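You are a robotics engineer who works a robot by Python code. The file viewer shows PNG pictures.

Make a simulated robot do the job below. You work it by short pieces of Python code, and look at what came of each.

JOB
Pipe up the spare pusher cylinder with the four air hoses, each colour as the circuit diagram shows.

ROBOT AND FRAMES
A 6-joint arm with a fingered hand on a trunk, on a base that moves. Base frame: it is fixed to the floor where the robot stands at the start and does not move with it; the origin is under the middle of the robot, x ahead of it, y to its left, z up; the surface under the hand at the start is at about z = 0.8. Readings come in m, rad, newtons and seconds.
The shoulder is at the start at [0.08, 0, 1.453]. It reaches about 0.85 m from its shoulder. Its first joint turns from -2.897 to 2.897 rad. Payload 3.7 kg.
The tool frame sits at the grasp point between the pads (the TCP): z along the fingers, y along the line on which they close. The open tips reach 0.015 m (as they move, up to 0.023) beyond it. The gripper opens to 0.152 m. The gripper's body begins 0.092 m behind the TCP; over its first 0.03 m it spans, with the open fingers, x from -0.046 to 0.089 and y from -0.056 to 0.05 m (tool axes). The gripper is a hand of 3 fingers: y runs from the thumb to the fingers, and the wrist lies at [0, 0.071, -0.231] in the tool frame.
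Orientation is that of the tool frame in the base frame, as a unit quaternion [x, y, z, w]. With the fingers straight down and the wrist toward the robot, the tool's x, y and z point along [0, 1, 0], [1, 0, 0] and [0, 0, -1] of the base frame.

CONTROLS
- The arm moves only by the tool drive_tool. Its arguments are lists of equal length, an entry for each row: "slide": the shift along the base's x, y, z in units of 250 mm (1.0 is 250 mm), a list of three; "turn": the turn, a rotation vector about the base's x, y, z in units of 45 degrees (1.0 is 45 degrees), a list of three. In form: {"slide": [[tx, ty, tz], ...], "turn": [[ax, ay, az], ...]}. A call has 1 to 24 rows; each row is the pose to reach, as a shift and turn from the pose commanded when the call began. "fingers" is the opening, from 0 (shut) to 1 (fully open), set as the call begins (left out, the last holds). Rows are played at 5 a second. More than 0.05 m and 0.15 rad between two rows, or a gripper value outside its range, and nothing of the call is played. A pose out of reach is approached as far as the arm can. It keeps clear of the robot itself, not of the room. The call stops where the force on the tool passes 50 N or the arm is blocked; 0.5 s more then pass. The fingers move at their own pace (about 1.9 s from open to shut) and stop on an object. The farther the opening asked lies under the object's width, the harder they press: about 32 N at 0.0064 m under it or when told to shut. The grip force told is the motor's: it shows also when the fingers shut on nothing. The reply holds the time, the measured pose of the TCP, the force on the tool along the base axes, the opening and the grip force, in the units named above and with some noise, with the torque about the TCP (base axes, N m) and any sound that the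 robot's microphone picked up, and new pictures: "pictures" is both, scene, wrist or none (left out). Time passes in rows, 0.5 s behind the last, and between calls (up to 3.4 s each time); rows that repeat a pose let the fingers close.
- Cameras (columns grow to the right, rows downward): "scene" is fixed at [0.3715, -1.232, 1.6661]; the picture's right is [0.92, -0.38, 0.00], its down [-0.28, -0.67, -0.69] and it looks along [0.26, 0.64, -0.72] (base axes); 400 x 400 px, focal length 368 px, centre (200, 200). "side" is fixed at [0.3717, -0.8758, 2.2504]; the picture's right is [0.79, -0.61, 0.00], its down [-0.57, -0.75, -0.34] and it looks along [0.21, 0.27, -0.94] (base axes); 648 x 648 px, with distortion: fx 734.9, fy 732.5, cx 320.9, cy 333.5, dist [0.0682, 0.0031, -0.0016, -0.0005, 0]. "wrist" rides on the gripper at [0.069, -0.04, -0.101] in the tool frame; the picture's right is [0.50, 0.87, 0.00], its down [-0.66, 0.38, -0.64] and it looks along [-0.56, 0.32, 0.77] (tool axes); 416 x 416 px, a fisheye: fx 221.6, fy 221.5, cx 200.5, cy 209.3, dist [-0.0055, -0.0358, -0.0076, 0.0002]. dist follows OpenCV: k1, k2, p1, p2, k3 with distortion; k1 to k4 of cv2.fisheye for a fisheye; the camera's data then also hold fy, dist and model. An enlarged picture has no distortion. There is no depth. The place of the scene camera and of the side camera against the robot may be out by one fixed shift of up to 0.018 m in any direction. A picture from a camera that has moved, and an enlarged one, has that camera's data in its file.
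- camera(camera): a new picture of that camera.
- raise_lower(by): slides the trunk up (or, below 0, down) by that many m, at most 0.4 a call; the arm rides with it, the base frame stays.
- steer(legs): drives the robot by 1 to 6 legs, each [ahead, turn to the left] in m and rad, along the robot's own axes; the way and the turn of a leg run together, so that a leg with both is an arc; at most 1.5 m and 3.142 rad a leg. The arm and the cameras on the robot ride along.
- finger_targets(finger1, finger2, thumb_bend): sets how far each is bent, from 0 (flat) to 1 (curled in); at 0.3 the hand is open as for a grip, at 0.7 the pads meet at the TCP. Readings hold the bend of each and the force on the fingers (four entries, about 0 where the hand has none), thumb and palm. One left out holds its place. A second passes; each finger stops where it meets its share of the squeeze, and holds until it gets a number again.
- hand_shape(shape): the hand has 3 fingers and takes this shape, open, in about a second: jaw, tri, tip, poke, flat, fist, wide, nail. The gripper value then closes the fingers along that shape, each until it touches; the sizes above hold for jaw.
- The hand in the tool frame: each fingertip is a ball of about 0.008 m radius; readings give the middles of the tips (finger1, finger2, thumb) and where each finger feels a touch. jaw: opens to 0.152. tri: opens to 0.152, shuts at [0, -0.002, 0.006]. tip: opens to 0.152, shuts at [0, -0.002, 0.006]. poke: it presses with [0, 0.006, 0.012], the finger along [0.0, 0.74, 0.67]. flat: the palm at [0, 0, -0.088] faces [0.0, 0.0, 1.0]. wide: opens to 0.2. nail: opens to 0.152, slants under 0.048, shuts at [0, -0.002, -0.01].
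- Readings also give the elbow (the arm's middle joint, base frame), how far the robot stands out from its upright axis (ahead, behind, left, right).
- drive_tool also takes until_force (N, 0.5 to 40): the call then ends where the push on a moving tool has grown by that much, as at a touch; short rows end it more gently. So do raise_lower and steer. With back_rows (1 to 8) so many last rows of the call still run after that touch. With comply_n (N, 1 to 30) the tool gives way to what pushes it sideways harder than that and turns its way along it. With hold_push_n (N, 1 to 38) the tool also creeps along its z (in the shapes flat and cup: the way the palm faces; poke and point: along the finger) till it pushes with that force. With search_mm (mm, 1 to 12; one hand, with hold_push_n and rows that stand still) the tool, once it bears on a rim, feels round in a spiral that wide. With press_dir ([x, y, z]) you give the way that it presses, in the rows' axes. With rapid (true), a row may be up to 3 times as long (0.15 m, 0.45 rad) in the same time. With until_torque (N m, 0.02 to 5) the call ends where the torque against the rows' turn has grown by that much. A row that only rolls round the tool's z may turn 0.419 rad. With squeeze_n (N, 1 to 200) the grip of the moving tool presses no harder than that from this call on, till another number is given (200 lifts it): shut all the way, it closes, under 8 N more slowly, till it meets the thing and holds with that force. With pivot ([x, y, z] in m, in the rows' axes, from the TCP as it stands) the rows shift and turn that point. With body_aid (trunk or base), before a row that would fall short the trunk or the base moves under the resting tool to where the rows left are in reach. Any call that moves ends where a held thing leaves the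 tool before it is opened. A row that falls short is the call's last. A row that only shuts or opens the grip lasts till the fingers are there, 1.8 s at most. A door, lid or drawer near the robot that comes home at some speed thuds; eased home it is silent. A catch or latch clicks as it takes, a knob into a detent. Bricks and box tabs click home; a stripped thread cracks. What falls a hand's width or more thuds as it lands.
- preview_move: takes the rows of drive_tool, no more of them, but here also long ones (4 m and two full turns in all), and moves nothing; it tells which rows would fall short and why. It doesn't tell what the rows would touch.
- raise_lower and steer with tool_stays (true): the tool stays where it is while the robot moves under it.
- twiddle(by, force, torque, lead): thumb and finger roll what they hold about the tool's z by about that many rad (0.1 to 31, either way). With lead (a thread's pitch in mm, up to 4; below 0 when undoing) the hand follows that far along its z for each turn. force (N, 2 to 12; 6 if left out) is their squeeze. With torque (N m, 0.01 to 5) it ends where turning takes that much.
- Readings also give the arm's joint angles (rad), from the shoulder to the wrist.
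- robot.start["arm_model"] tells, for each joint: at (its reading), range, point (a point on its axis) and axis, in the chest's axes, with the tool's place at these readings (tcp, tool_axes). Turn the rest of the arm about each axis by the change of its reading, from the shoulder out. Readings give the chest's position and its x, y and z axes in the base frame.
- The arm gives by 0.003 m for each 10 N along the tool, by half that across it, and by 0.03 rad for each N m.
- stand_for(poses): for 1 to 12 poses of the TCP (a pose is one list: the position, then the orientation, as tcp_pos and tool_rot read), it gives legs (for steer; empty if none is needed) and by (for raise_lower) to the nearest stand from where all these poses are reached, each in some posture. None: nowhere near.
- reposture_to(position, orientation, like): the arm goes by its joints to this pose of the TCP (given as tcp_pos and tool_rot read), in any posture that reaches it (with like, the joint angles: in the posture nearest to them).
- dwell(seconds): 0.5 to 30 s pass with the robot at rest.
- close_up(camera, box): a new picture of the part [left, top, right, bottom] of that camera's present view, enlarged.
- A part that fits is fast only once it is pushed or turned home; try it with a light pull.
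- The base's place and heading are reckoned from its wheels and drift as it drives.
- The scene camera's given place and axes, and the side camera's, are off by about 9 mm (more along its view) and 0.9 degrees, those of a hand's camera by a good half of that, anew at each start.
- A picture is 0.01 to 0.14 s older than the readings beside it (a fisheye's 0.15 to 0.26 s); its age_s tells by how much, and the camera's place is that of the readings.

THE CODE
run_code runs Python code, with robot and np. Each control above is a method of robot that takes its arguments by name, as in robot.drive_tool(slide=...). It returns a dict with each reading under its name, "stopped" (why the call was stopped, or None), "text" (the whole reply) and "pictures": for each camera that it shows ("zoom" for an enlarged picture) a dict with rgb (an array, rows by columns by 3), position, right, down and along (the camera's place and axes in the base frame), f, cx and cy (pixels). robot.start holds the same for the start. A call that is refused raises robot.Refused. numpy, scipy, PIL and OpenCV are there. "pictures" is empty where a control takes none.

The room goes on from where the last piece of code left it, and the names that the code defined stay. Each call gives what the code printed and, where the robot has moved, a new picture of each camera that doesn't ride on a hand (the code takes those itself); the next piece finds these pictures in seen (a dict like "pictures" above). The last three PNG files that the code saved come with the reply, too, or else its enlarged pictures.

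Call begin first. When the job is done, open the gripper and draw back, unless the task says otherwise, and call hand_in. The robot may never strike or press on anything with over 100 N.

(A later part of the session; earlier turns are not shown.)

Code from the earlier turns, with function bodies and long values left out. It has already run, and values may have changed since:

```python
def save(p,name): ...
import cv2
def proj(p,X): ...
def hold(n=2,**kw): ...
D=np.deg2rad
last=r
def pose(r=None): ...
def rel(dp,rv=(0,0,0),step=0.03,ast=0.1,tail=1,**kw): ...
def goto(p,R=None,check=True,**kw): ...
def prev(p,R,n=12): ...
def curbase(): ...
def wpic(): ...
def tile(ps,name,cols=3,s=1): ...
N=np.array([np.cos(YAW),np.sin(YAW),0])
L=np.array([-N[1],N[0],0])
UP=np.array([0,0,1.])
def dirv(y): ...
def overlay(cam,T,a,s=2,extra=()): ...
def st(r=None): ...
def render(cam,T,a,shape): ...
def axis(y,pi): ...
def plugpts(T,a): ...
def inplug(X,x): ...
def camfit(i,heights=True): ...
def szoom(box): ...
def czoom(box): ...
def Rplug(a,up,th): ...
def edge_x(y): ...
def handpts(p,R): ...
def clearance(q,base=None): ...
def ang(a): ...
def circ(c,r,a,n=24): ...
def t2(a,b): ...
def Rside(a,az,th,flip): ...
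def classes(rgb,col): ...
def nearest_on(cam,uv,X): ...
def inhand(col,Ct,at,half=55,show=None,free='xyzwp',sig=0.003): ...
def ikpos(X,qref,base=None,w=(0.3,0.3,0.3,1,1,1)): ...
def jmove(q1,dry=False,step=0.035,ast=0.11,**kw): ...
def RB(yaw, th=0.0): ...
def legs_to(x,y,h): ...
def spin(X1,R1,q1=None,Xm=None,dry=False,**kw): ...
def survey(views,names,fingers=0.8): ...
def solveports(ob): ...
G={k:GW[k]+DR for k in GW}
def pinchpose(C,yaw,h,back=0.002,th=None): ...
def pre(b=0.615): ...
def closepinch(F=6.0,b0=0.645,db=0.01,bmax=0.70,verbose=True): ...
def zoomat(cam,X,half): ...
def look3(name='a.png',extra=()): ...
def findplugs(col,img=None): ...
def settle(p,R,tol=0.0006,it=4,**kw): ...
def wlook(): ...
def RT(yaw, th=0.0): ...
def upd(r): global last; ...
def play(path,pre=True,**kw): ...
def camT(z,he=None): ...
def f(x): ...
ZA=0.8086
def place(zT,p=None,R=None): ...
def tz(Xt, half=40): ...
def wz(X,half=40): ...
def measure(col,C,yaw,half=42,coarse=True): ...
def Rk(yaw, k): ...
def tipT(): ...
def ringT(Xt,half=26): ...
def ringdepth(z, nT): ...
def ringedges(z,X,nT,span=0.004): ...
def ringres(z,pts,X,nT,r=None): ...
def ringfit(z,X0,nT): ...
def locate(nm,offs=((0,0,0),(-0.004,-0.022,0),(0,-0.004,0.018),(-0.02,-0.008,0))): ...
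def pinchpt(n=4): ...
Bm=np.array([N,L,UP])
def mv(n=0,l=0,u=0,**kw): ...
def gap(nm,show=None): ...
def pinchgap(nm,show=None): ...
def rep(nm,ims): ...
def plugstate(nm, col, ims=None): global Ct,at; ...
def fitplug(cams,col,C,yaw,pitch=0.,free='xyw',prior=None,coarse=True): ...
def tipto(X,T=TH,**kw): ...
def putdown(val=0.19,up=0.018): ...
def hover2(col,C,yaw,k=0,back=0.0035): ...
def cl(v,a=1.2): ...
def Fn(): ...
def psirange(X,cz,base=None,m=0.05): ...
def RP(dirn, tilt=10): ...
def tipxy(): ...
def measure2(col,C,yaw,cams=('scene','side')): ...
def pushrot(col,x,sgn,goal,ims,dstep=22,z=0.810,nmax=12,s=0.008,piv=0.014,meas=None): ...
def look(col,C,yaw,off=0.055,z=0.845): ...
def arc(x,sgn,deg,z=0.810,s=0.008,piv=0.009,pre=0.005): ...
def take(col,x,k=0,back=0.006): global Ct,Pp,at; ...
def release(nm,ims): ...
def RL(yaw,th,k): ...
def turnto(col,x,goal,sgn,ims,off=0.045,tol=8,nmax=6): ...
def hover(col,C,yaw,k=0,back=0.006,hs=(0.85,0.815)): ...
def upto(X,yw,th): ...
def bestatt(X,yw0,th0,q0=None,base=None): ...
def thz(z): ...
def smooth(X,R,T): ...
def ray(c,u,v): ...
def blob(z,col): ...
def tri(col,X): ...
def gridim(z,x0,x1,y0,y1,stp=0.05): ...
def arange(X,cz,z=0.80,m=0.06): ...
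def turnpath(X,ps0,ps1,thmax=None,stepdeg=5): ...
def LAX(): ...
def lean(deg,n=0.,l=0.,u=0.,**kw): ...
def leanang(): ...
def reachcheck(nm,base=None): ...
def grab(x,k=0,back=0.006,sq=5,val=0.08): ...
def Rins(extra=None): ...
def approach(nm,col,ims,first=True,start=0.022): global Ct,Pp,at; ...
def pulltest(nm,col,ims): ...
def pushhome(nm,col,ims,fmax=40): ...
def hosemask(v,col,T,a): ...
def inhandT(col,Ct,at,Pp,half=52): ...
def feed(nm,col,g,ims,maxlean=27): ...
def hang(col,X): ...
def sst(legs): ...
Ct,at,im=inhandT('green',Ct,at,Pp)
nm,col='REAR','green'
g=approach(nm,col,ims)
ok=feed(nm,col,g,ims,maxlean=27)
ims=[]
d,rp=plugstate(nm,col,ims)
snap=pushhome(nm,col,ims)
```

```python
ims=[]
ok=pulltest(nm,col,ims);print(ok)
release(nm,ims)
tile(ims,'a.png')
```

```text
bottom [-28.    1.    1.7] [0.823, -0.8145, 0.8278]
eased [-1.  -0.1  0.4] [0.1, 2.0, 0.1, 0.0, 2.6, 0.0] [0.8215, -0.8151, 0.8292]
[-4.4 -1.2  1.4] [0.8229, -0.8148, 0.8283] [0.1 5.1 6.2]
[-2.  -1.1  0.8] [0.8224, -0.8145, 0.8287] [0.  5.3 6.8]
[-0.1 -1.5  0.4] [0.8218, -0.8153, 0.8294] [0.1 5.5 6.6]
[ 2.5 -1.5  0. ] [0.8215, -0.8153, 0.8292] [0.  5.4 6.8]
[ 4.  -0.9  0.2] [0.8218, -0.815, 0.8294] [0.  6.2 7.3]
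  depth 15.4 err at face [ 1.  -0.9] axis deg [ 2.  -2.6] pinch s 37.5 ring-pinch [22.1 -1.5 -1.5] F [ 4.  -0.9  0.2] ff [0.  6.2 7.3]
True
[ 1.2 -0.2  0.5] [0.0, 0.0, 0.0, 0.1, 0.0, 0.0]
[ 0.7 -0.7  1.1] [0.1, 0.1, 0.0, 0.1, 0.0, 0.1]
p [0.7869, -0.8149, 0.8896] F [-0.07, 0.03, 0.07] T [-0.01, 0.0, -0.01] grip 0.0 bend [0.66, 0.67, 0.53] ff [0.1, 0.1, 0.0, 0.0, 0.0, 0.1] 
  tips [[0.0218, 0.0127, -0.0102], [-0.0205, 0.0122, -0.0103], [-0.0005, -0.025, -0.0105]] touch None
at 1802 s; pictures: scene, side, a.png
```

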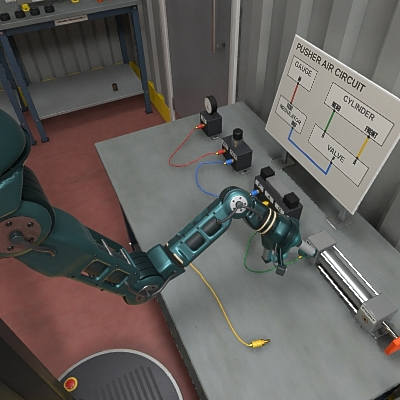

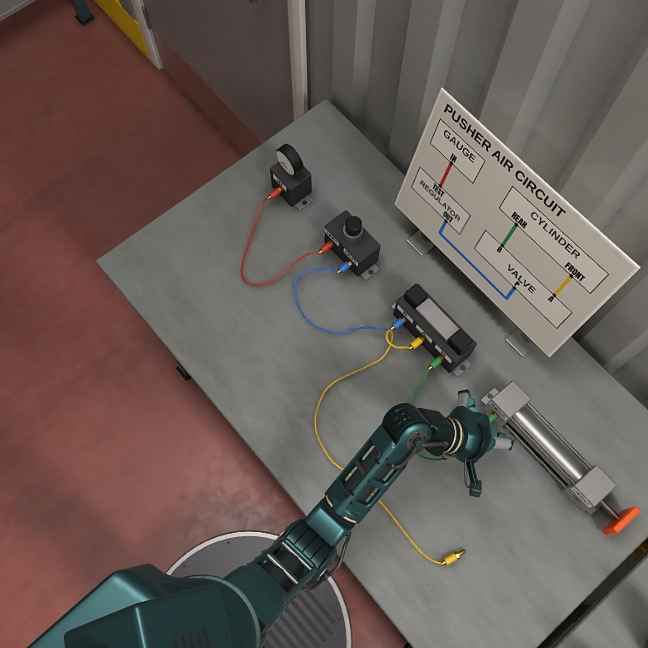

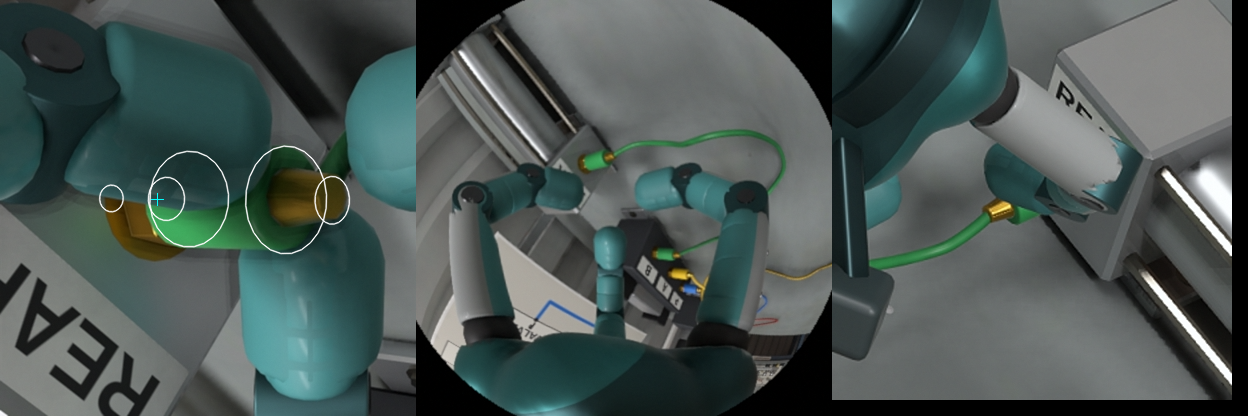

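```python
r=rel((-0.03,0,0.02),step=0.012,tail=0)
x2,im2=measure2('yellow',np.array([0.595,-0.96,ZA]),D(5));print(x2,np.rad2deg(x2[3]))
Rn=RB(x2[3],D(6));X=np.array([x2[0]-0.014,x2[1],0.87])
print(prev(X,Rn))
r=smooth(X,Rn,3.0);upd(hold(3,fingers=0.3));print(last['joint angles'])
ims=[wpic()]
x,im=measure('yellow',x2[:3],x2[3],half=52);print(x,np.rad2deg(x[3]));ims.append(im)
tile(ims,'a.png',s=1.4)
```

```text
[ 0.6067 -0.9642  0.8086 -0.1725  0.    ] -9.88450535998781
every row is in reach
fingertips at the last pose, as now bent (base frame): [[0.568, -0.959, 0.878], [0.608, -0.945, 0.882], [0.601, -0.987, 0.882]]
[0.286, 0.113, 0.0, 2.112, -0.579, -1.684, -2.32]
[ 0.608  -0.966   0.8086 -0.1584  0.    ] -9.077384302473883
at 1808 s; pictures: scene, side, a.png
```

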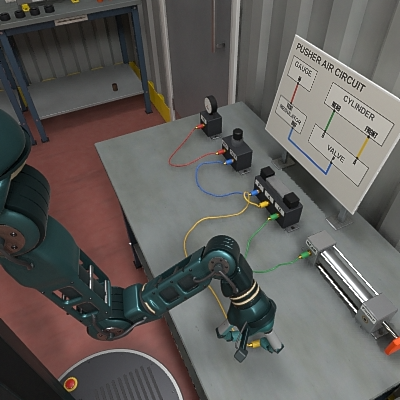

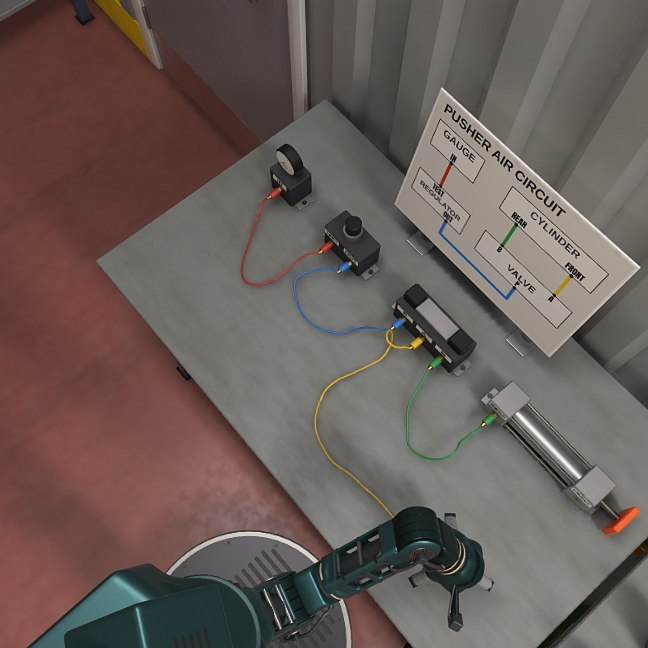

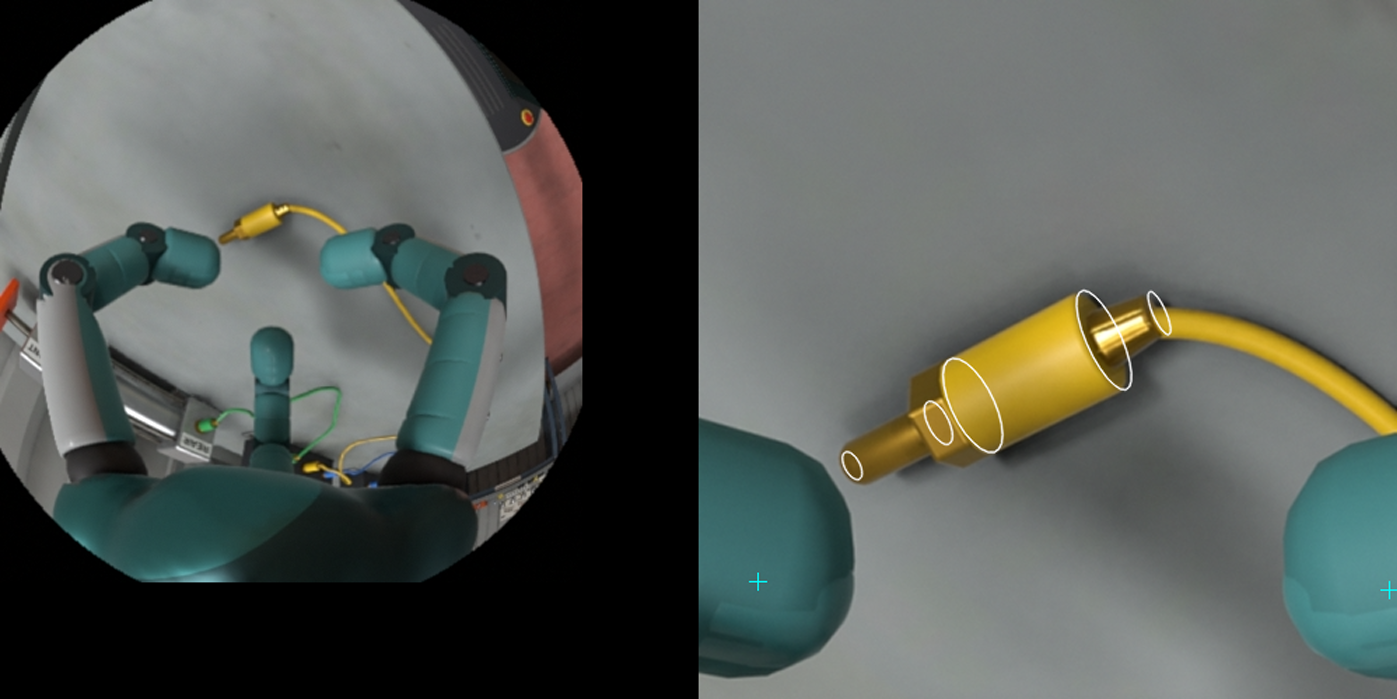

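```python
print(arange(x[:2],curbase()[3]))
x,ims=hover('yellow',x[:3],x[3],0,back=0.0048,hs=(0.84,0.815))
print(last['joint angles'])
ims.append(wpic())
tile(ims,'a.png')
```

```text
[np.int64(-21), np.int64(59)]
[ 0.6062 -0.9665  0.8086 -0.1679  0.    ] -9.6
[ 0.6078 -0.9669  0.8086 -0.1533  0.    ] -8.8
[0.291, 0.12, 0.0, 1.888, -0.574, -1.588, -2.272]
at 1811 s; pictures: scene, side, a.png
```

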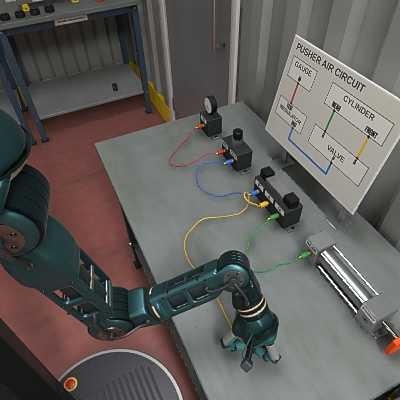

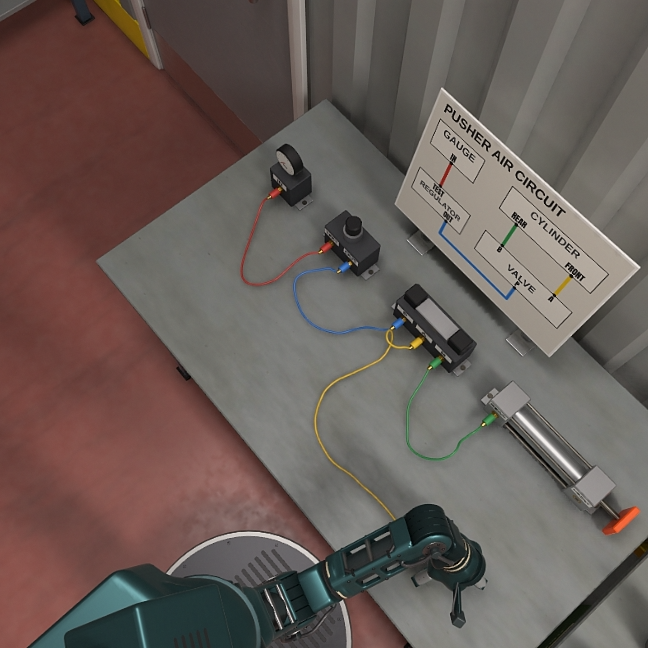

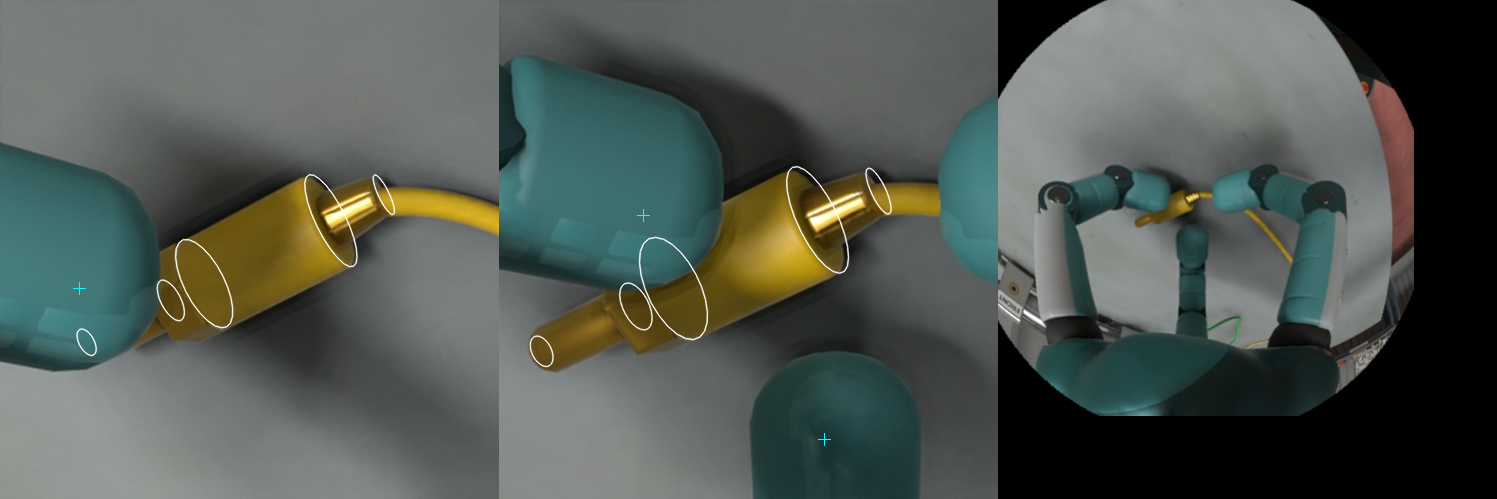

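```python
im=take('yellow',x,0,back=0.0048)
tile([im,wpic()],'a.png',s=1.5)
```

```text
STOPPED: stopped in row 5: the force on the tool changed by as much as was asked; the commanded pos
p [0.5969, -0.9663, 0.7977] F [-0.23, -0.01, 2.59] T [-0.04, 0.01, -0.04] grip 0.0 bend [0.68, 0.68, 0.54] ff [1.7, 1.0, 0.0, 0.0, 1.3, 0.1] 
  tips [[0.0198, 0.0113, -0.0102], [-0.0207, 0.0108, -0.0103], [0.0, -0.0229, -0.0099]] touch [[0.0199, 0.0101, -0.002], [-0.0204, 0.0108, -0.0021], [-0.0003, -0.0227, -0.0014]]
tilt [ 0.2 -0.2]
p [0.5962, -0.9671, 0.7971] F [0.21, 0.36, 2.42] T [-0.02, -0.03, -0.02] grip 5.0 bend [0.73, 0.73, 0.58] ff [0.4, 4.2, 0.0, 0.0, 5.3, 0.0] 
  tips [[0.0123, 0.0072, -0.011], [-0.0126, 0.0066, -0.0109], [0.0, -0.0162, -0.0106]] touch [[0.0116, 0.0074, -0.003], [-0.0104, 0.0028, -0.0083], [-0.002, -0.0119, -0.0086]]
p [0.5957, -0.9658, 0.8243] F [-0.3, 0.2, -0.1] T [-0.01, 0.01, -0.02] grip 4.6 bend [0.73, 0.73, 0.58] ff [0.1, 3.3, 0.1, 0.0, 3.8, 0.0] 
  tips [[0.0123, 0.0072, -0.011], [-0.0126, 0.0066, -0.0109], [0.0, -0.0162, -0.0106]] touch [None, [-0.0096, 0.0024, -0.0113], [-0.0032, -0.0108, -0.0108]]
pinch at s=37.5 mm, off-axis [-0.17  0.24 -0.44]
in hand [ 0.5779 -3.7447]
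at 1820 s; pictures: scene, side, a.png
```

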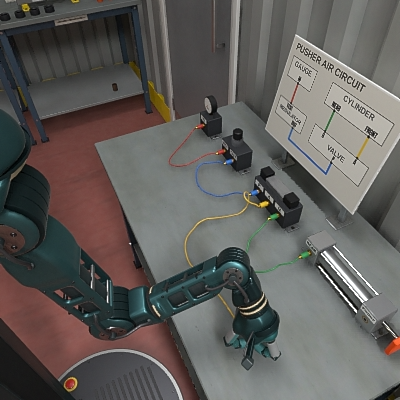

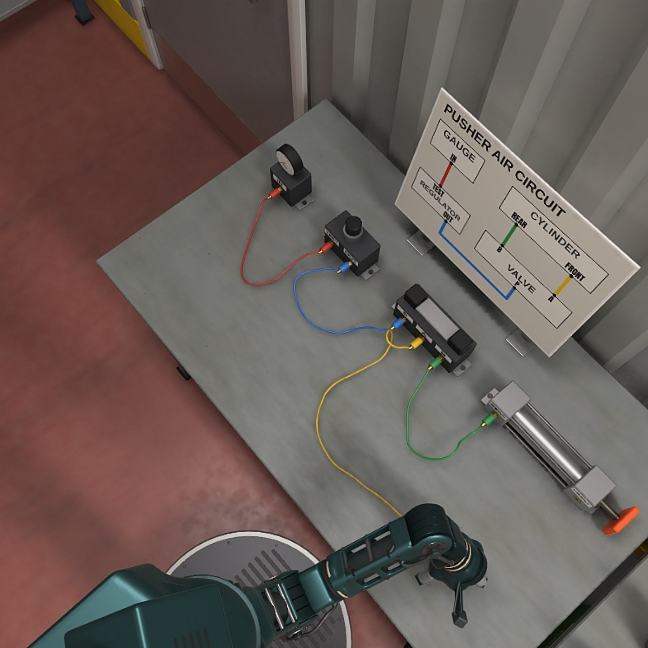

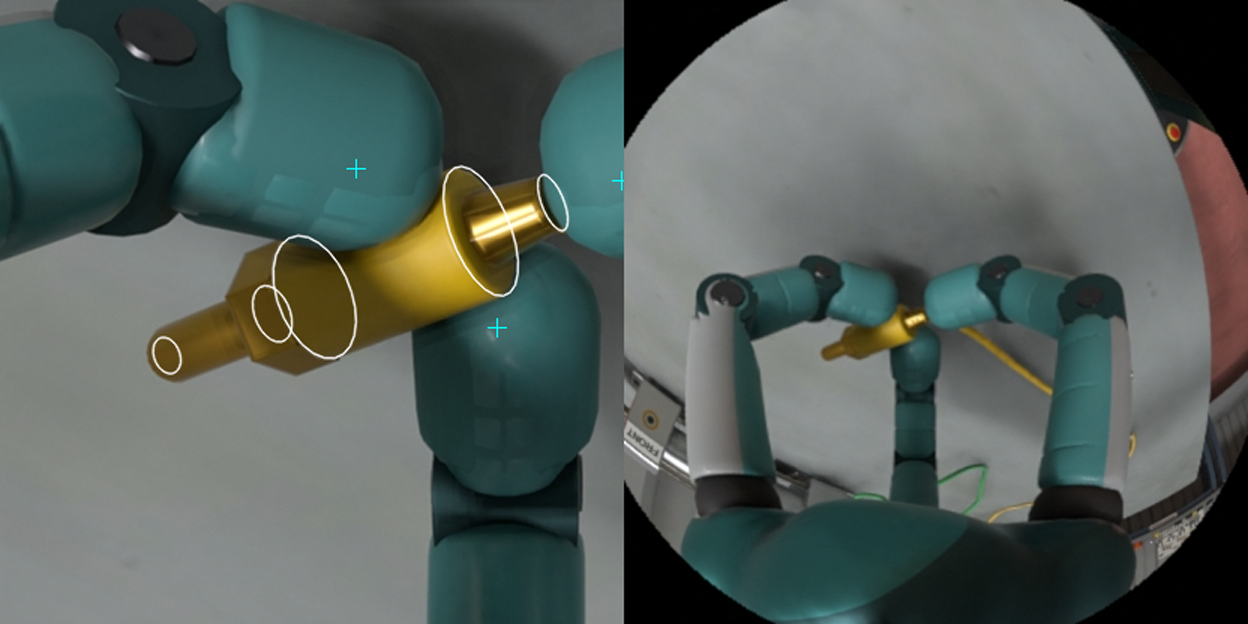

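```python
nm,col='FRONT','yellow'
ROLL,EL,EY=0.,1.5,0.3
reachcheck(nm)
Ri=Rins()
P1=G[nm]-N*0.06+UP*0.02-Ri@tipT()
print(prev(P1,Ri))
r=smooth(P1,Ri,4.0);upd(hold(3));st();print(last['joint angles'])
ims=[]
p,R=pose()
X0=R.T@(G[nm]-p);z=tz(X0,30)
X,pts=ringfit(z,X0,R.T@N)
im=overlay(z,tipT(),at,1.0,[X0]+([X] if X is not None else []));ims.append(im)
print(nm, None if X is None else np.round(Bm@R@(X-X0)*1000,1))
ims.append(wpic());ims.append(zoomat('scene',G[nm],30))
tile(ims,'a.png')
```

```text
0 [([0.37, 0.58, 0.0, 1.21, -0.45, -1.18, -2.35], np.float64(0.65))] low 0.014
0 [([0.35, 0.75, 0.0, 0.88, -0.5, -1.05, -2.24], np.float64(0.76))] low 0.014
15 [([0.38, 0.56, 0.0, 1.16, -0.45, -0.9, -2.18], np.float64(0.82))] low 0.009
28 [([0.4, 0.46, 0.0, 1.21, -0.48, -0.66, -2.03], np.float64(0.97))] low -0.003
every row is in reach
fingertips at the last pose, as now bent (base frame): [[0.736, -1.028, 0.86], [0.757, -1.015, 0.862], [0.758, -1.041, 0.862]]
p [0.7494, -1.0288, 0.85] F [-0.12, 0.13, -0.06] T [0.01, 0.02, 0.0] grip 5.7 bend [0.73, 0.73, 0.58] ff [0.1, 3.3, 0.0, 0.0, 3.7, 0.0] 
  tips [[0.0123, 0.0072, -0.011], [-0.0126, 0.0066, -0.0109], [0.0, -0.0162, -0.0106]] touch [None, [-0.0104, 0.0023, -0.011], [-0.003, -0.0102, -0.011]]
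[0.386, 0.531, 0.0, 1.374, -0.426, -1.285, -2.407]
FRONT [ 2.6 -1.8 -1.3]
at 1825 s; pictures: scene, side, a.png
```

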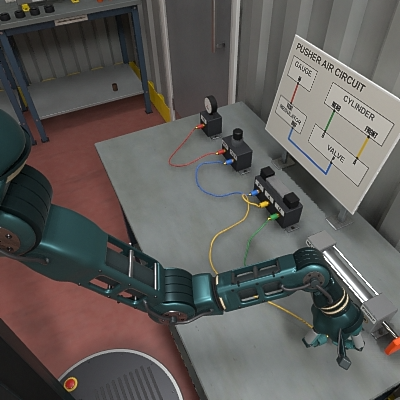

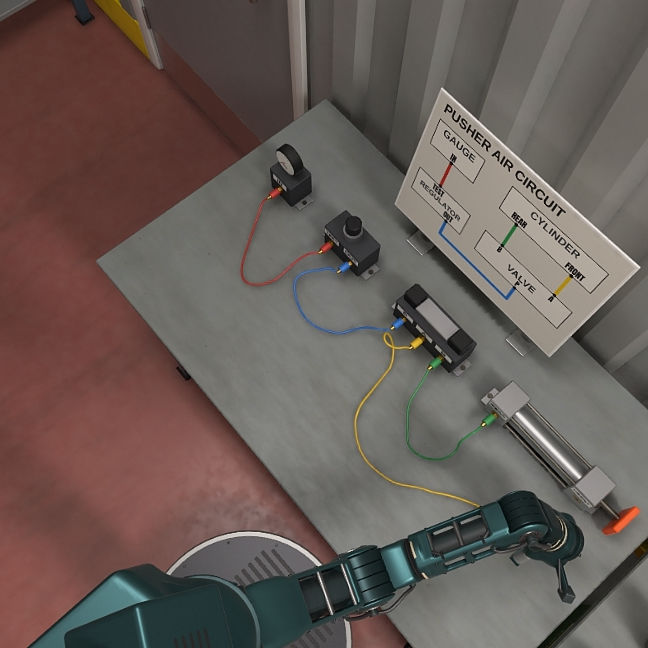

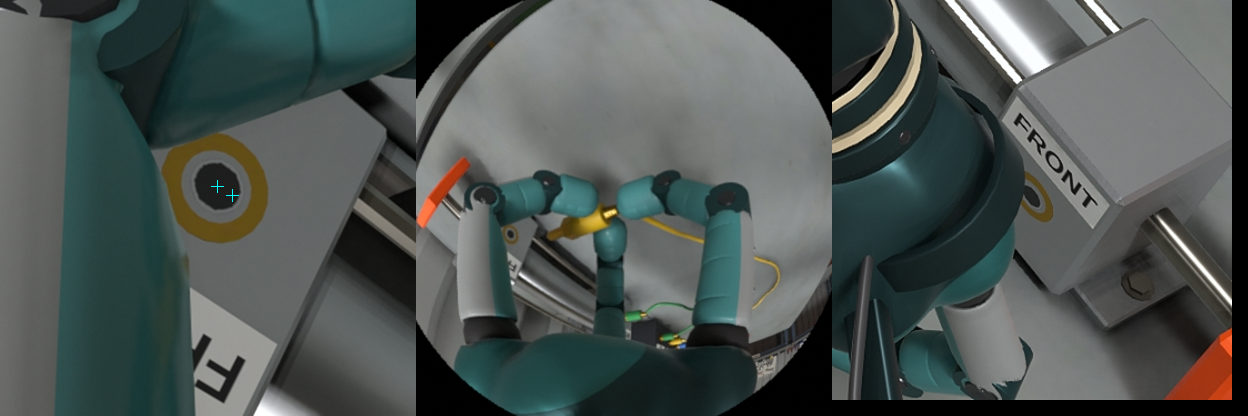

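```python
G[nm]=p+R@X
ims=[]
for cam,h in (('side',50),('scene',34)):
    try:
        z=zoomat(cam,G[nm]+N*0.015-L*0.035 if cam=='side' else G[nm]-N*0.005-L*0.025,h if cam=='scene' else 44)
        im=cv2.resize(z['rgb'],(648,648));s=648/z['rgb'].shape[0]
        for zz in (0.805,0.84,0.875):
            P=np.array([G[nm]+L*t+UP*(zz-G[nm][2]) for t in np.linspace(0.03,-0.13,17)])
            uv=proj(z,P)*s
            for u,v in uv: cv2.circle(im,(int(u),int(v)),2,(0,255,255),-1)
        ims.append(im)
    except Exception as e: print(cam,e)
tile(ims,'a.png')
```

```text
scene 406 is not a number from 0 to 400
at 1825 s; pictures: a.png
```

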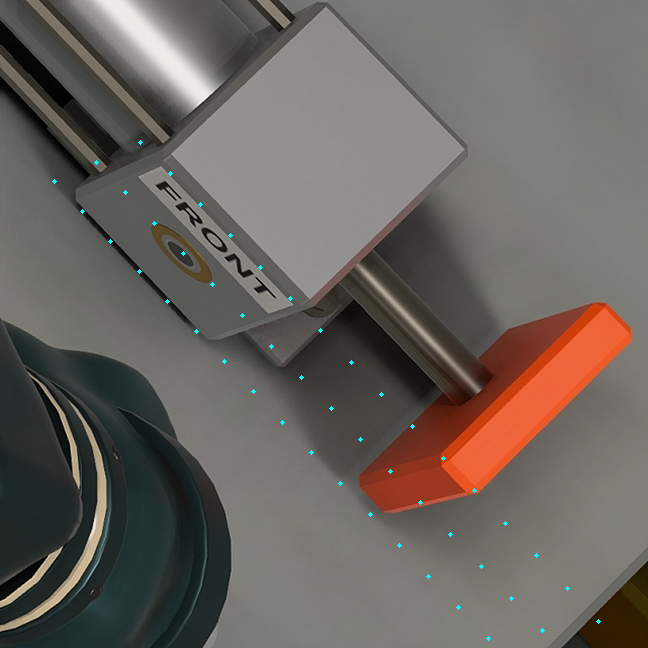

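```python
ims=[]
Ri=Rins()
r=goto(G[nm]-N*0.04+UP*0.004-Ri@tipT(),Ri,check=False,step=0.008,ast=0.05,tail=0)
g=approach(nm,col,ims)
print(g);st()
tile(ims,'a.png')
```

```text
pinch at s=37.0 mm, off-axis [-0.17  0.24 -0.4 ]
axis [-0.5  2.2] lean 5.1
gap [21.8  1.   0.5] [-0.  -0.  -0.5]
gap [ 8.4 -0.4  0.3] [-0.  -0.3 -0.3]
gap [ 4.7 -0.1  0. ] [ 0.  -0.3 -0.2]
gap [3.4 0.5 0.2] [ 0.1 -0.2 -0.5]
[3.4291 0.52   0.1674]
p [0.8091, -1.0261, 0.8273] F [0.09, -0.16, -0.46] T [0.0, 0.01, -0.01] grip 5.6 bend [0.73, 0.73, 0.58] ff [0.0, 3.3, 0.1, 0.0, 3.8, 0.0] 
  tips [[0.0123, 0.0072, -0.011], [-0.0126, 0.0066, -0.0109], [0.0, -0.0162, -0.0106]] touch [None, [-0.0096, 0.0012, -0.011], [-0.0034, -0.0112, -0.0109]]
at 1832 s; pictures: scene, side, a.png
```

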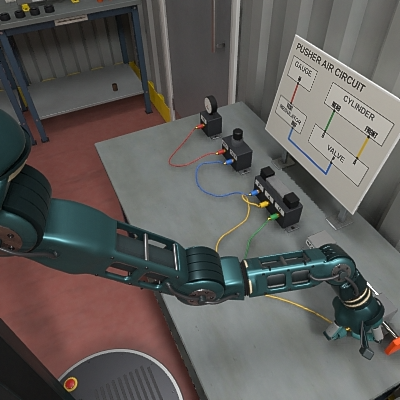

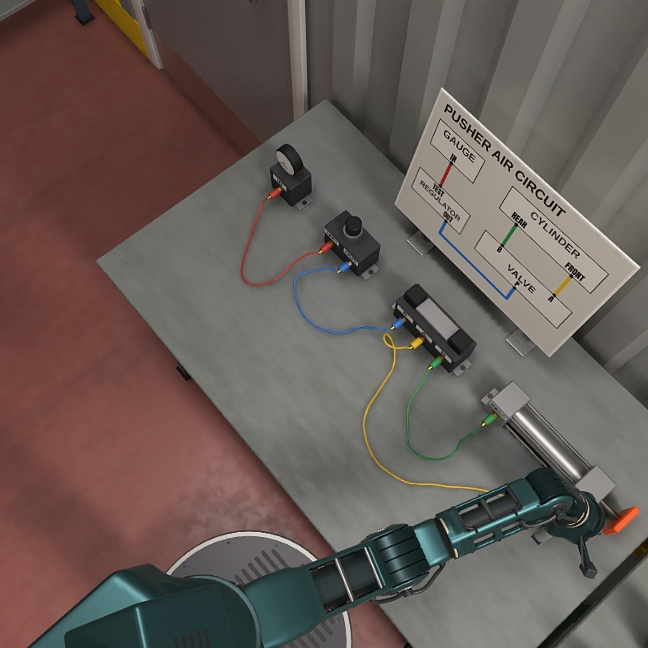

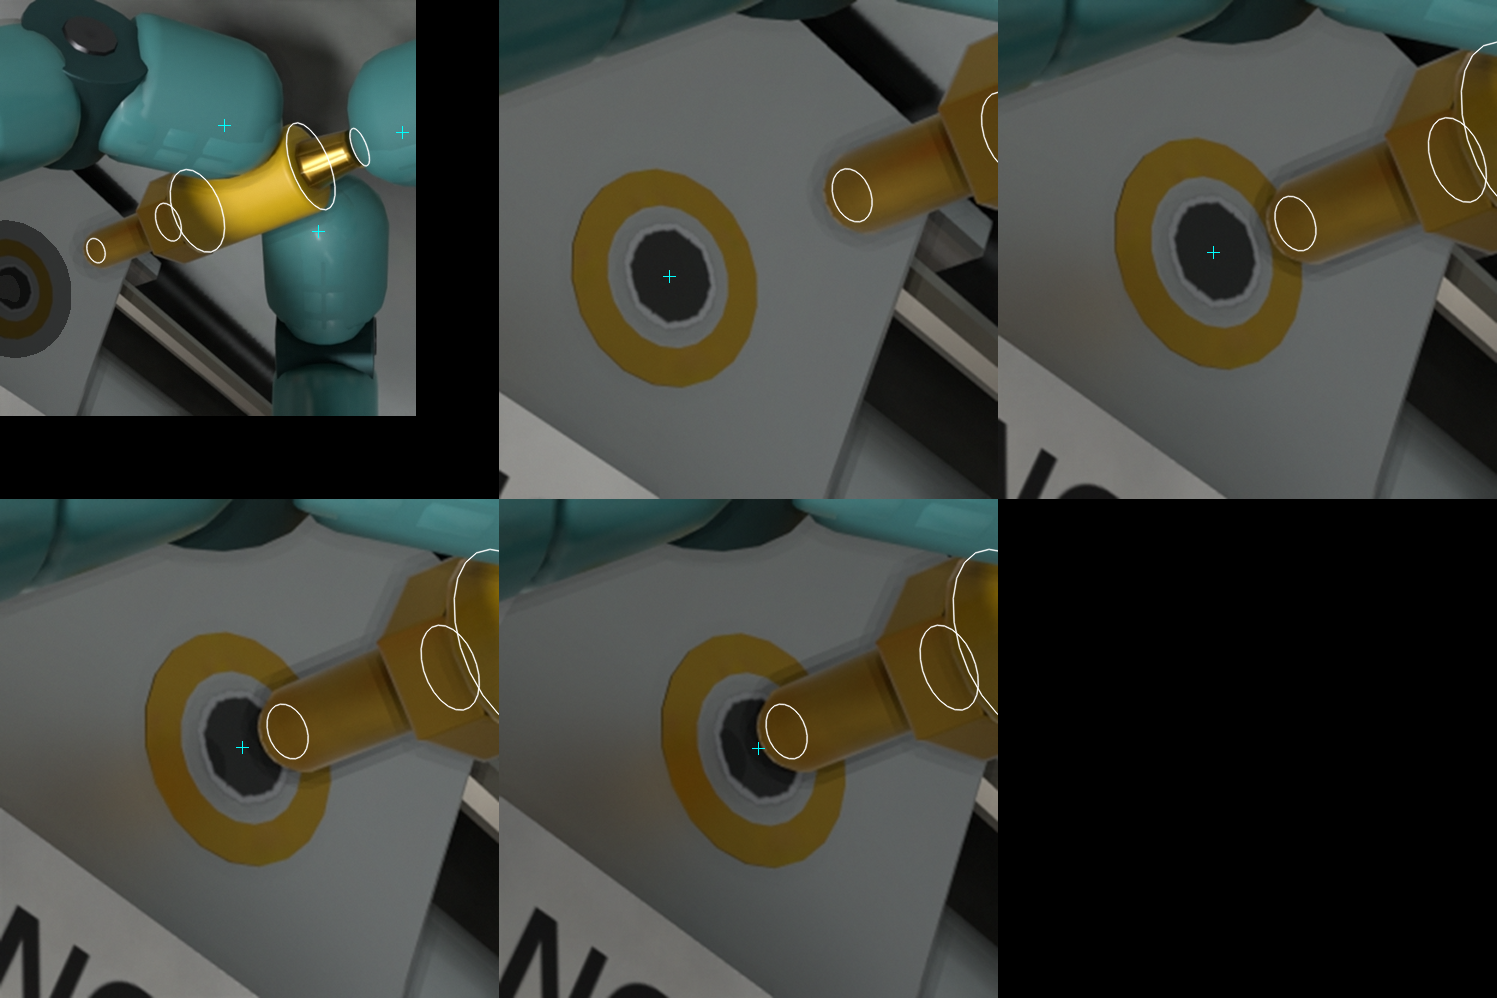

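```python
ims=[]
ok=feed(nm,col,g,ims,maxlean=27);print(ok);st()
tile(ims,'a.png')
```

```text
depth 1.7 err at face [-0.  -0.7] axis deg [0.  0.5] pinch s 36.7 ring-pinch [35.  -0.3  0.6] F [-0.2  0.4 -0.2] ff [0.  3.7 3.2]
  depth 3.2 err at face [ 0.1 -0.8] axis deg [1.1 1.5] pinch s 36.3 ring-pinch [33.1  0.2  1.3] F [-0.9  0.7 -0.3] ff [0.  4.4 3.1]
  depth 3.5 err at face [-0.1 -1.1] axis deg [ 1.6 -0.4] pinch s 35.8 ring-pinch [32.3  0.6  0.4] F [-2.9  1.  -0.8] ff [0.2 4.3 2.8]
   lean 10.6 d 4.8 [0.01, -0.02, 0.04]
  depth 5.3 err at face [-0.5 -0.7] axis deg [1.1 0.1] pinch s 36.8 ring-pinch [31.6  0.2 -0.1] F [-4.4  0.3 -1. ] ff [0.3 3.8 3.2]
   lean 15.9 d 5.5 [-0.04, -0.02, 0.04]
  depth 8.3 err at face [-0.4 -0.4] axis deg [-0.7  0.8] pinch s 37.2 ring-pinch [28.9 -1.  -0.3] F [-3.4 -0.4 -1.7] ff [1.5 5.6 6.4]
   lean 21.5 d 8.2 [0.01, 0.02, -0.01]
  depth 9.5 err at face [-0.4 -0.4] axis deg [0.1 2. ] pinch s 37.2 ring-pinch [27.7 -0.5  0.3] F [-5.5  0.9 -0.4] ff [2.1 6.1 6.2]
   lean 26.7 d 9.3 [-0.01, -0.03, 0.0]
True
p [0.8275, -1.0263, 0.8263] F [-5.49, 0.62, -0.44] T [-0.01, -0.03, 0.0] grip 8.2 bend [0.74, 0.73, 0.58] ff [2.1, 6.1, 0.0, 0.0, 6.2, 0.0] 
  tips [[0.0111, 0.0064, -0.0137], [-0.0126, 0.0066, -0.0109], [0.0, -0.0162, -0.0106]] touch [[0.0052, 0.0026, -0.0121], [-0.0092, 0.0018, -0.0099], [-0.003, -0.0104, -0.0104]]
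at 1842 s; pictures: scene, side, a.png
```

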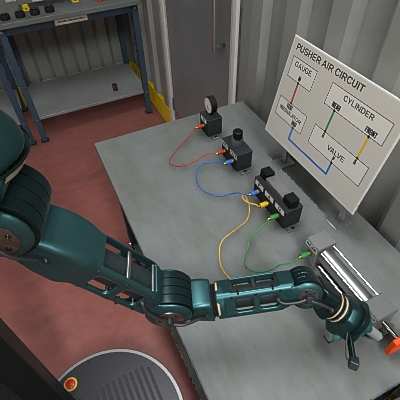

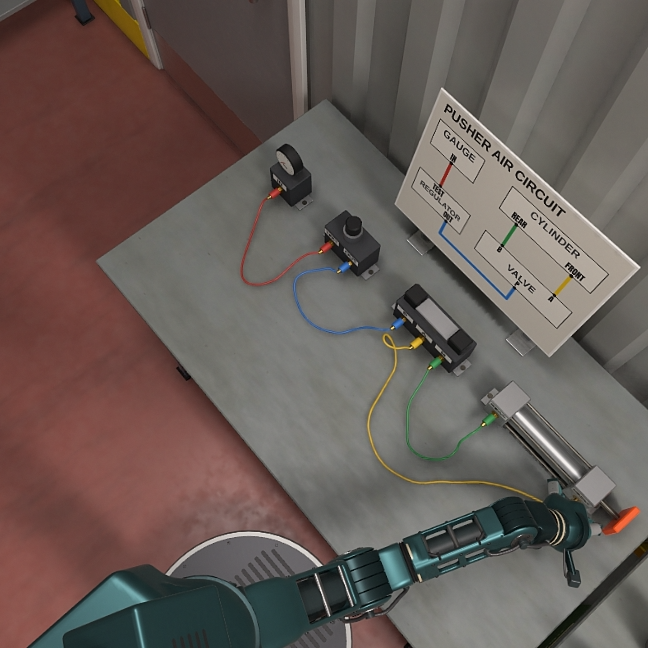

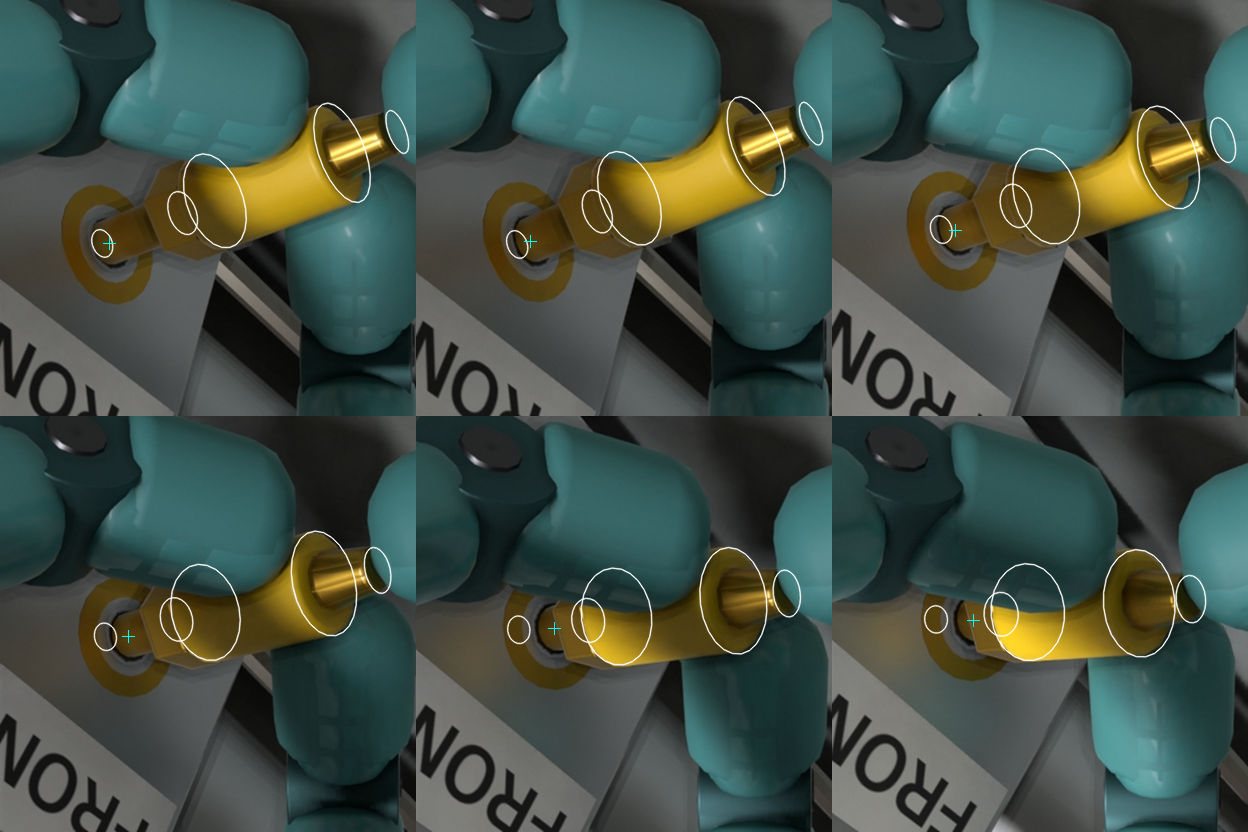

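```python
ims=[]
lean(2.5,n=0.5,u=0.2);d,rp=plugstate(nm,col,ims);print(leanang())
snap=pushhome(nm,col,ims);print(snap);st()
tile(ims,'a.png',s=1.5)
```

```text
depth 9.2 err at face [-0.4 -0.5] axis deg [-0.1  2.1] pinch s 36.5 ring-pinch [27.3 -0.5  0.6] F [-6.2  0.6 -1. ] ff [2.2 7.2 6.5]
29.322218421860637
[-9.2  0.8  0.1] Tz 0.03 [0.8281, -1.025, 0.8258] [ 5.5 12.7 12.1]
[-12.7   1.6  -0.2] Tz 0.04 [0.8289, -1.0258, 0.8256] [ 6.1 14.7 12.7]
[-11.8   0.8   0.4] Tz 0.05 [0.832, -1.0255, 0.8261] [ 9.7 17.6 17.1]
[-14.1   1.1   0.8] Tz 0.02 [0.8322, -1.0254, 0.8262] [10.5 18.8 18.6]
[-15.7   0.9   1. ] Tz 0.01 [0.8309, -1.0252, 0.8256] [10.7 20.2 19.3]
  >> heard: snap
[-12.3   0.8   1. ] Tz 0.01 [0.8356, -1.0251, 0.8265] [10.4 19.4 19. ]
  depth 18.5 err at face [-0.2  1.5] axis deg [0.3 6.8] pinch s 38.1 ring-pinch [19.4  0.2  0.2] F [-12.3   0.8   1. ] ff [10.4 19.4 19. ]
True
p [0.8356, -1.0251, 0.8265] F [-12.3, 0.22, 0.95] T [-0.02, -0.17, 0.01] grip 17.5 bend [0.75, 0.73, 0.58] ff [10.4, 19.4, 0.0, 0.0, 19.0, 0.0] 
  tips [[0.0098, 0.0056, -0.013], [-0.0114, 0.0066, -0.0111], [-0.0008, -0.0148, -0.0105]] touch [[0.0056, 0.0033, -0.015], [-0.0093, 0.0026, -0.0102], [-0.0031, -0.0092, -0.0107]]
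at 1852 s; pictures: scene, side, a.png
```

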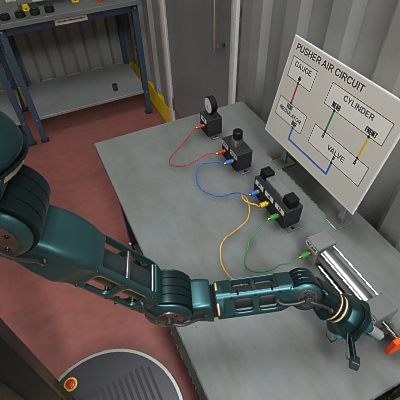

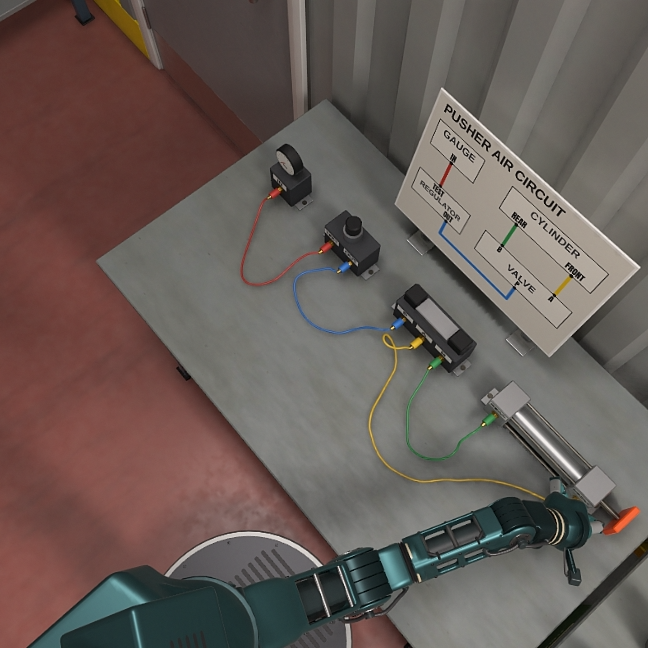

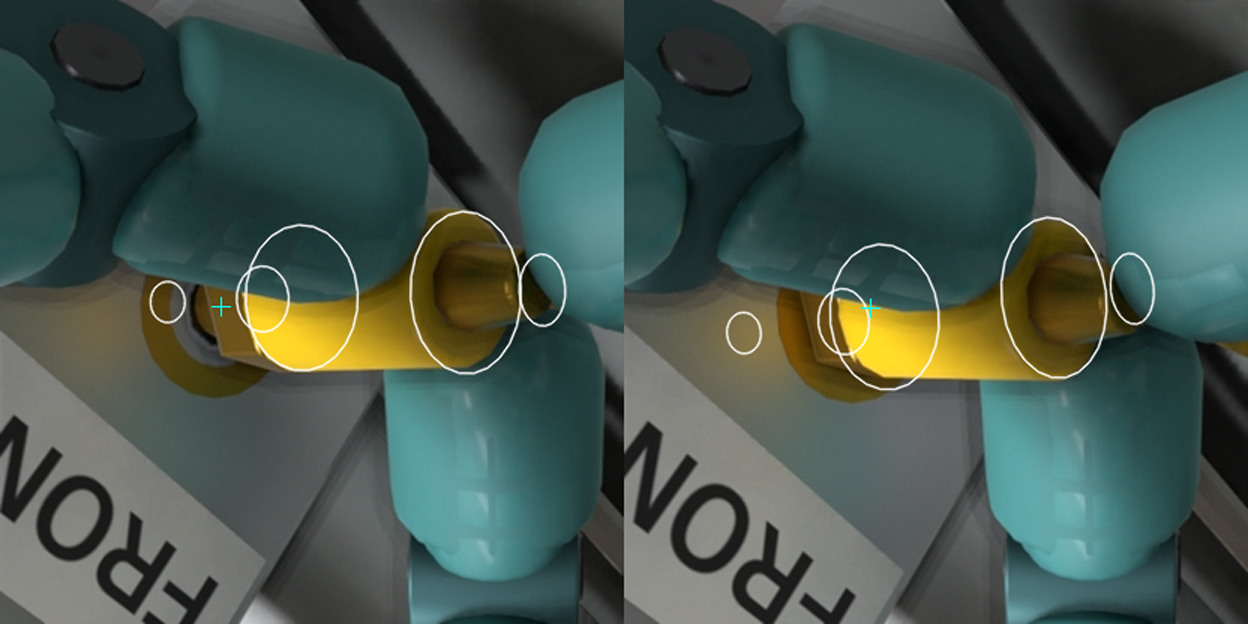

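```python
ims=[]
ok=pulltest(nm,col,ims);print(ok)
release(nm,ims)
tile(ims,'a.png')
```

```text
bottom [-14.7   0.3   0.5] [0.8357, -1.025, 0.8266]
eased [-1.4  0.5  1.3] [0.1, 2.8, 0.0, 0.0, 2.8, 0.1] [0.8344, -1.0252, 0.8271]
[-3.8 -1.9  2.3] [0.8355, -1.0248, 0.8266] [0.  4.8 6.7]
[-1.9 -2.   2.4] [0.8352, -1.025, 0.8268] [0.  5.  7.1]
[ 1.4 -1.1  2.4] [0.8347, -1.0248, 0.8263] [0.  4.7 5.6]
[ 4.5 -1.6  2.7] [0.8342, -1.0251, 0.8265] [0.  5.1 5.9]
  depth 16.5 err at face [-1.   1.6] axis deg [-3.3  7. ] pinch s 37.5 ring-pinch [20.8  0.2  0.2] F [ 4.5 -1.6  2.7] ff [0.  5.1 5.9]
True
[ 0.3 -0.2  0.2] [0.0, 0.0, 0.0, 0.0, 0.1, 0.0]
[-0.7 -0.2 -0.2] [0.1, 0.1, 0.1, 0.0, 0.1, 0.0]
p [0.8008, -1.0244, 0.8862] F [-0.18, 0.33, -0.08] T [0.02, -0.01, 0.02] grip 0.1 bend [0.66, 0.67, 0.52] ff [0.1, 0.0, 0.0, 0.1, 0.0, 0.0] 
  tips [[0.0216, 0.0119, -0.0103], [-0.0214, 0.0129, -0.0099], [-0.0006, -0.0257, -0.0101]] touch None
at 1869 s; pictures: scene, side, a.png
```

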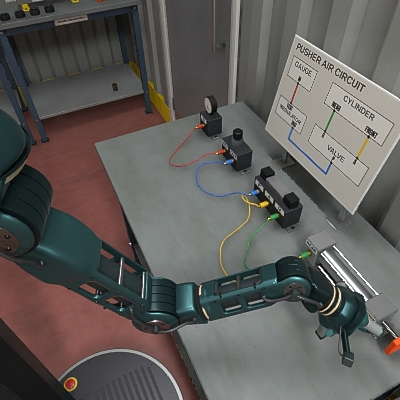

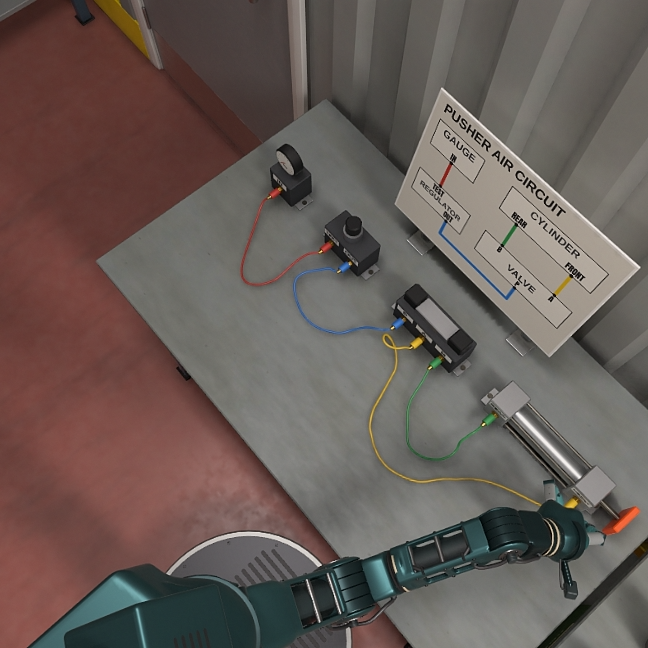

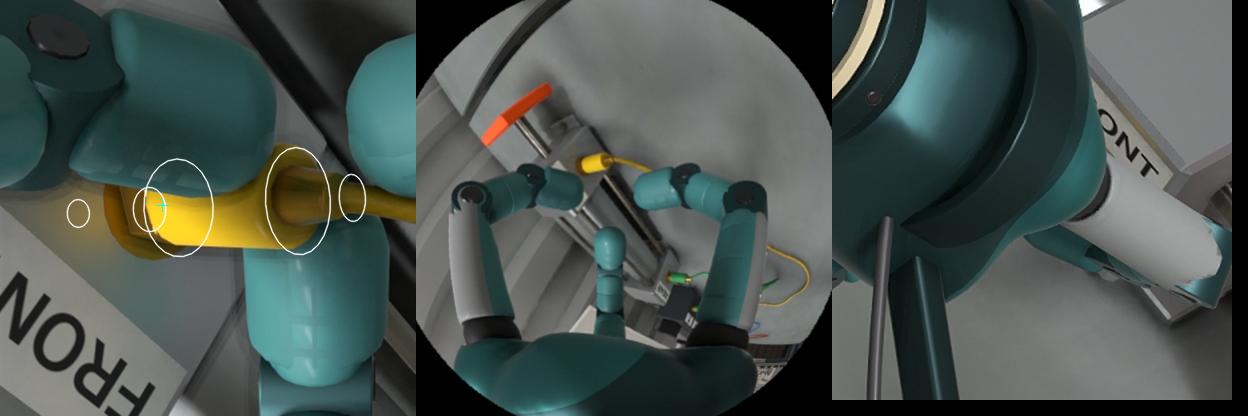

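```python
p,R=pose()
X=np.array([0.66,-1.02,0.95]);print(prev(X,R))
r=smooth(X,R,2.6);upd(hold(8,fingers=1.0))
r=robot.raise_lower(by=0.10);upd(r);print(r['tcp_pos'],r['opening'],r['ft_force'],r['stopped'])
upd(robot.dwell(seconds=3))
ims=[]
for k in ['IN','TEST','OUT','P','A','B','REAR','FRONT']:
    ims.append(cv2.resize(zoomat('side',G[k]-N*0.012,26)['rgb'],(380,380),interpolation=cv2.INTER_AREA))
tile(ims,'a.png',cols=4)
ims=[]
for k in ['IN','TEST','OUT','P','A','B','REAR','FRONT']:
    ims.append(zoomat('scene',G[k]-N*0.012+UP*0.008,17))
tile(ims,'b.png',cols=4)
save(robot.close_up(camera='side',box=[385,85,645,345])['pictures']['zoom'],'c.png')
```

```text
every row is in reach
fingertips at the last pose, as now bent (base frame): [[0.633, -1.022, 0.946], [0.665, -1.0, 0.965], [0.667, -1.042, 0.965]]
[0.659, -1.0218, 1.0487] 0.1522 [-0.8, 0.6, -0.8] None
at 1880 s; pictures: scene, side, a.png, b.png, c.png
```

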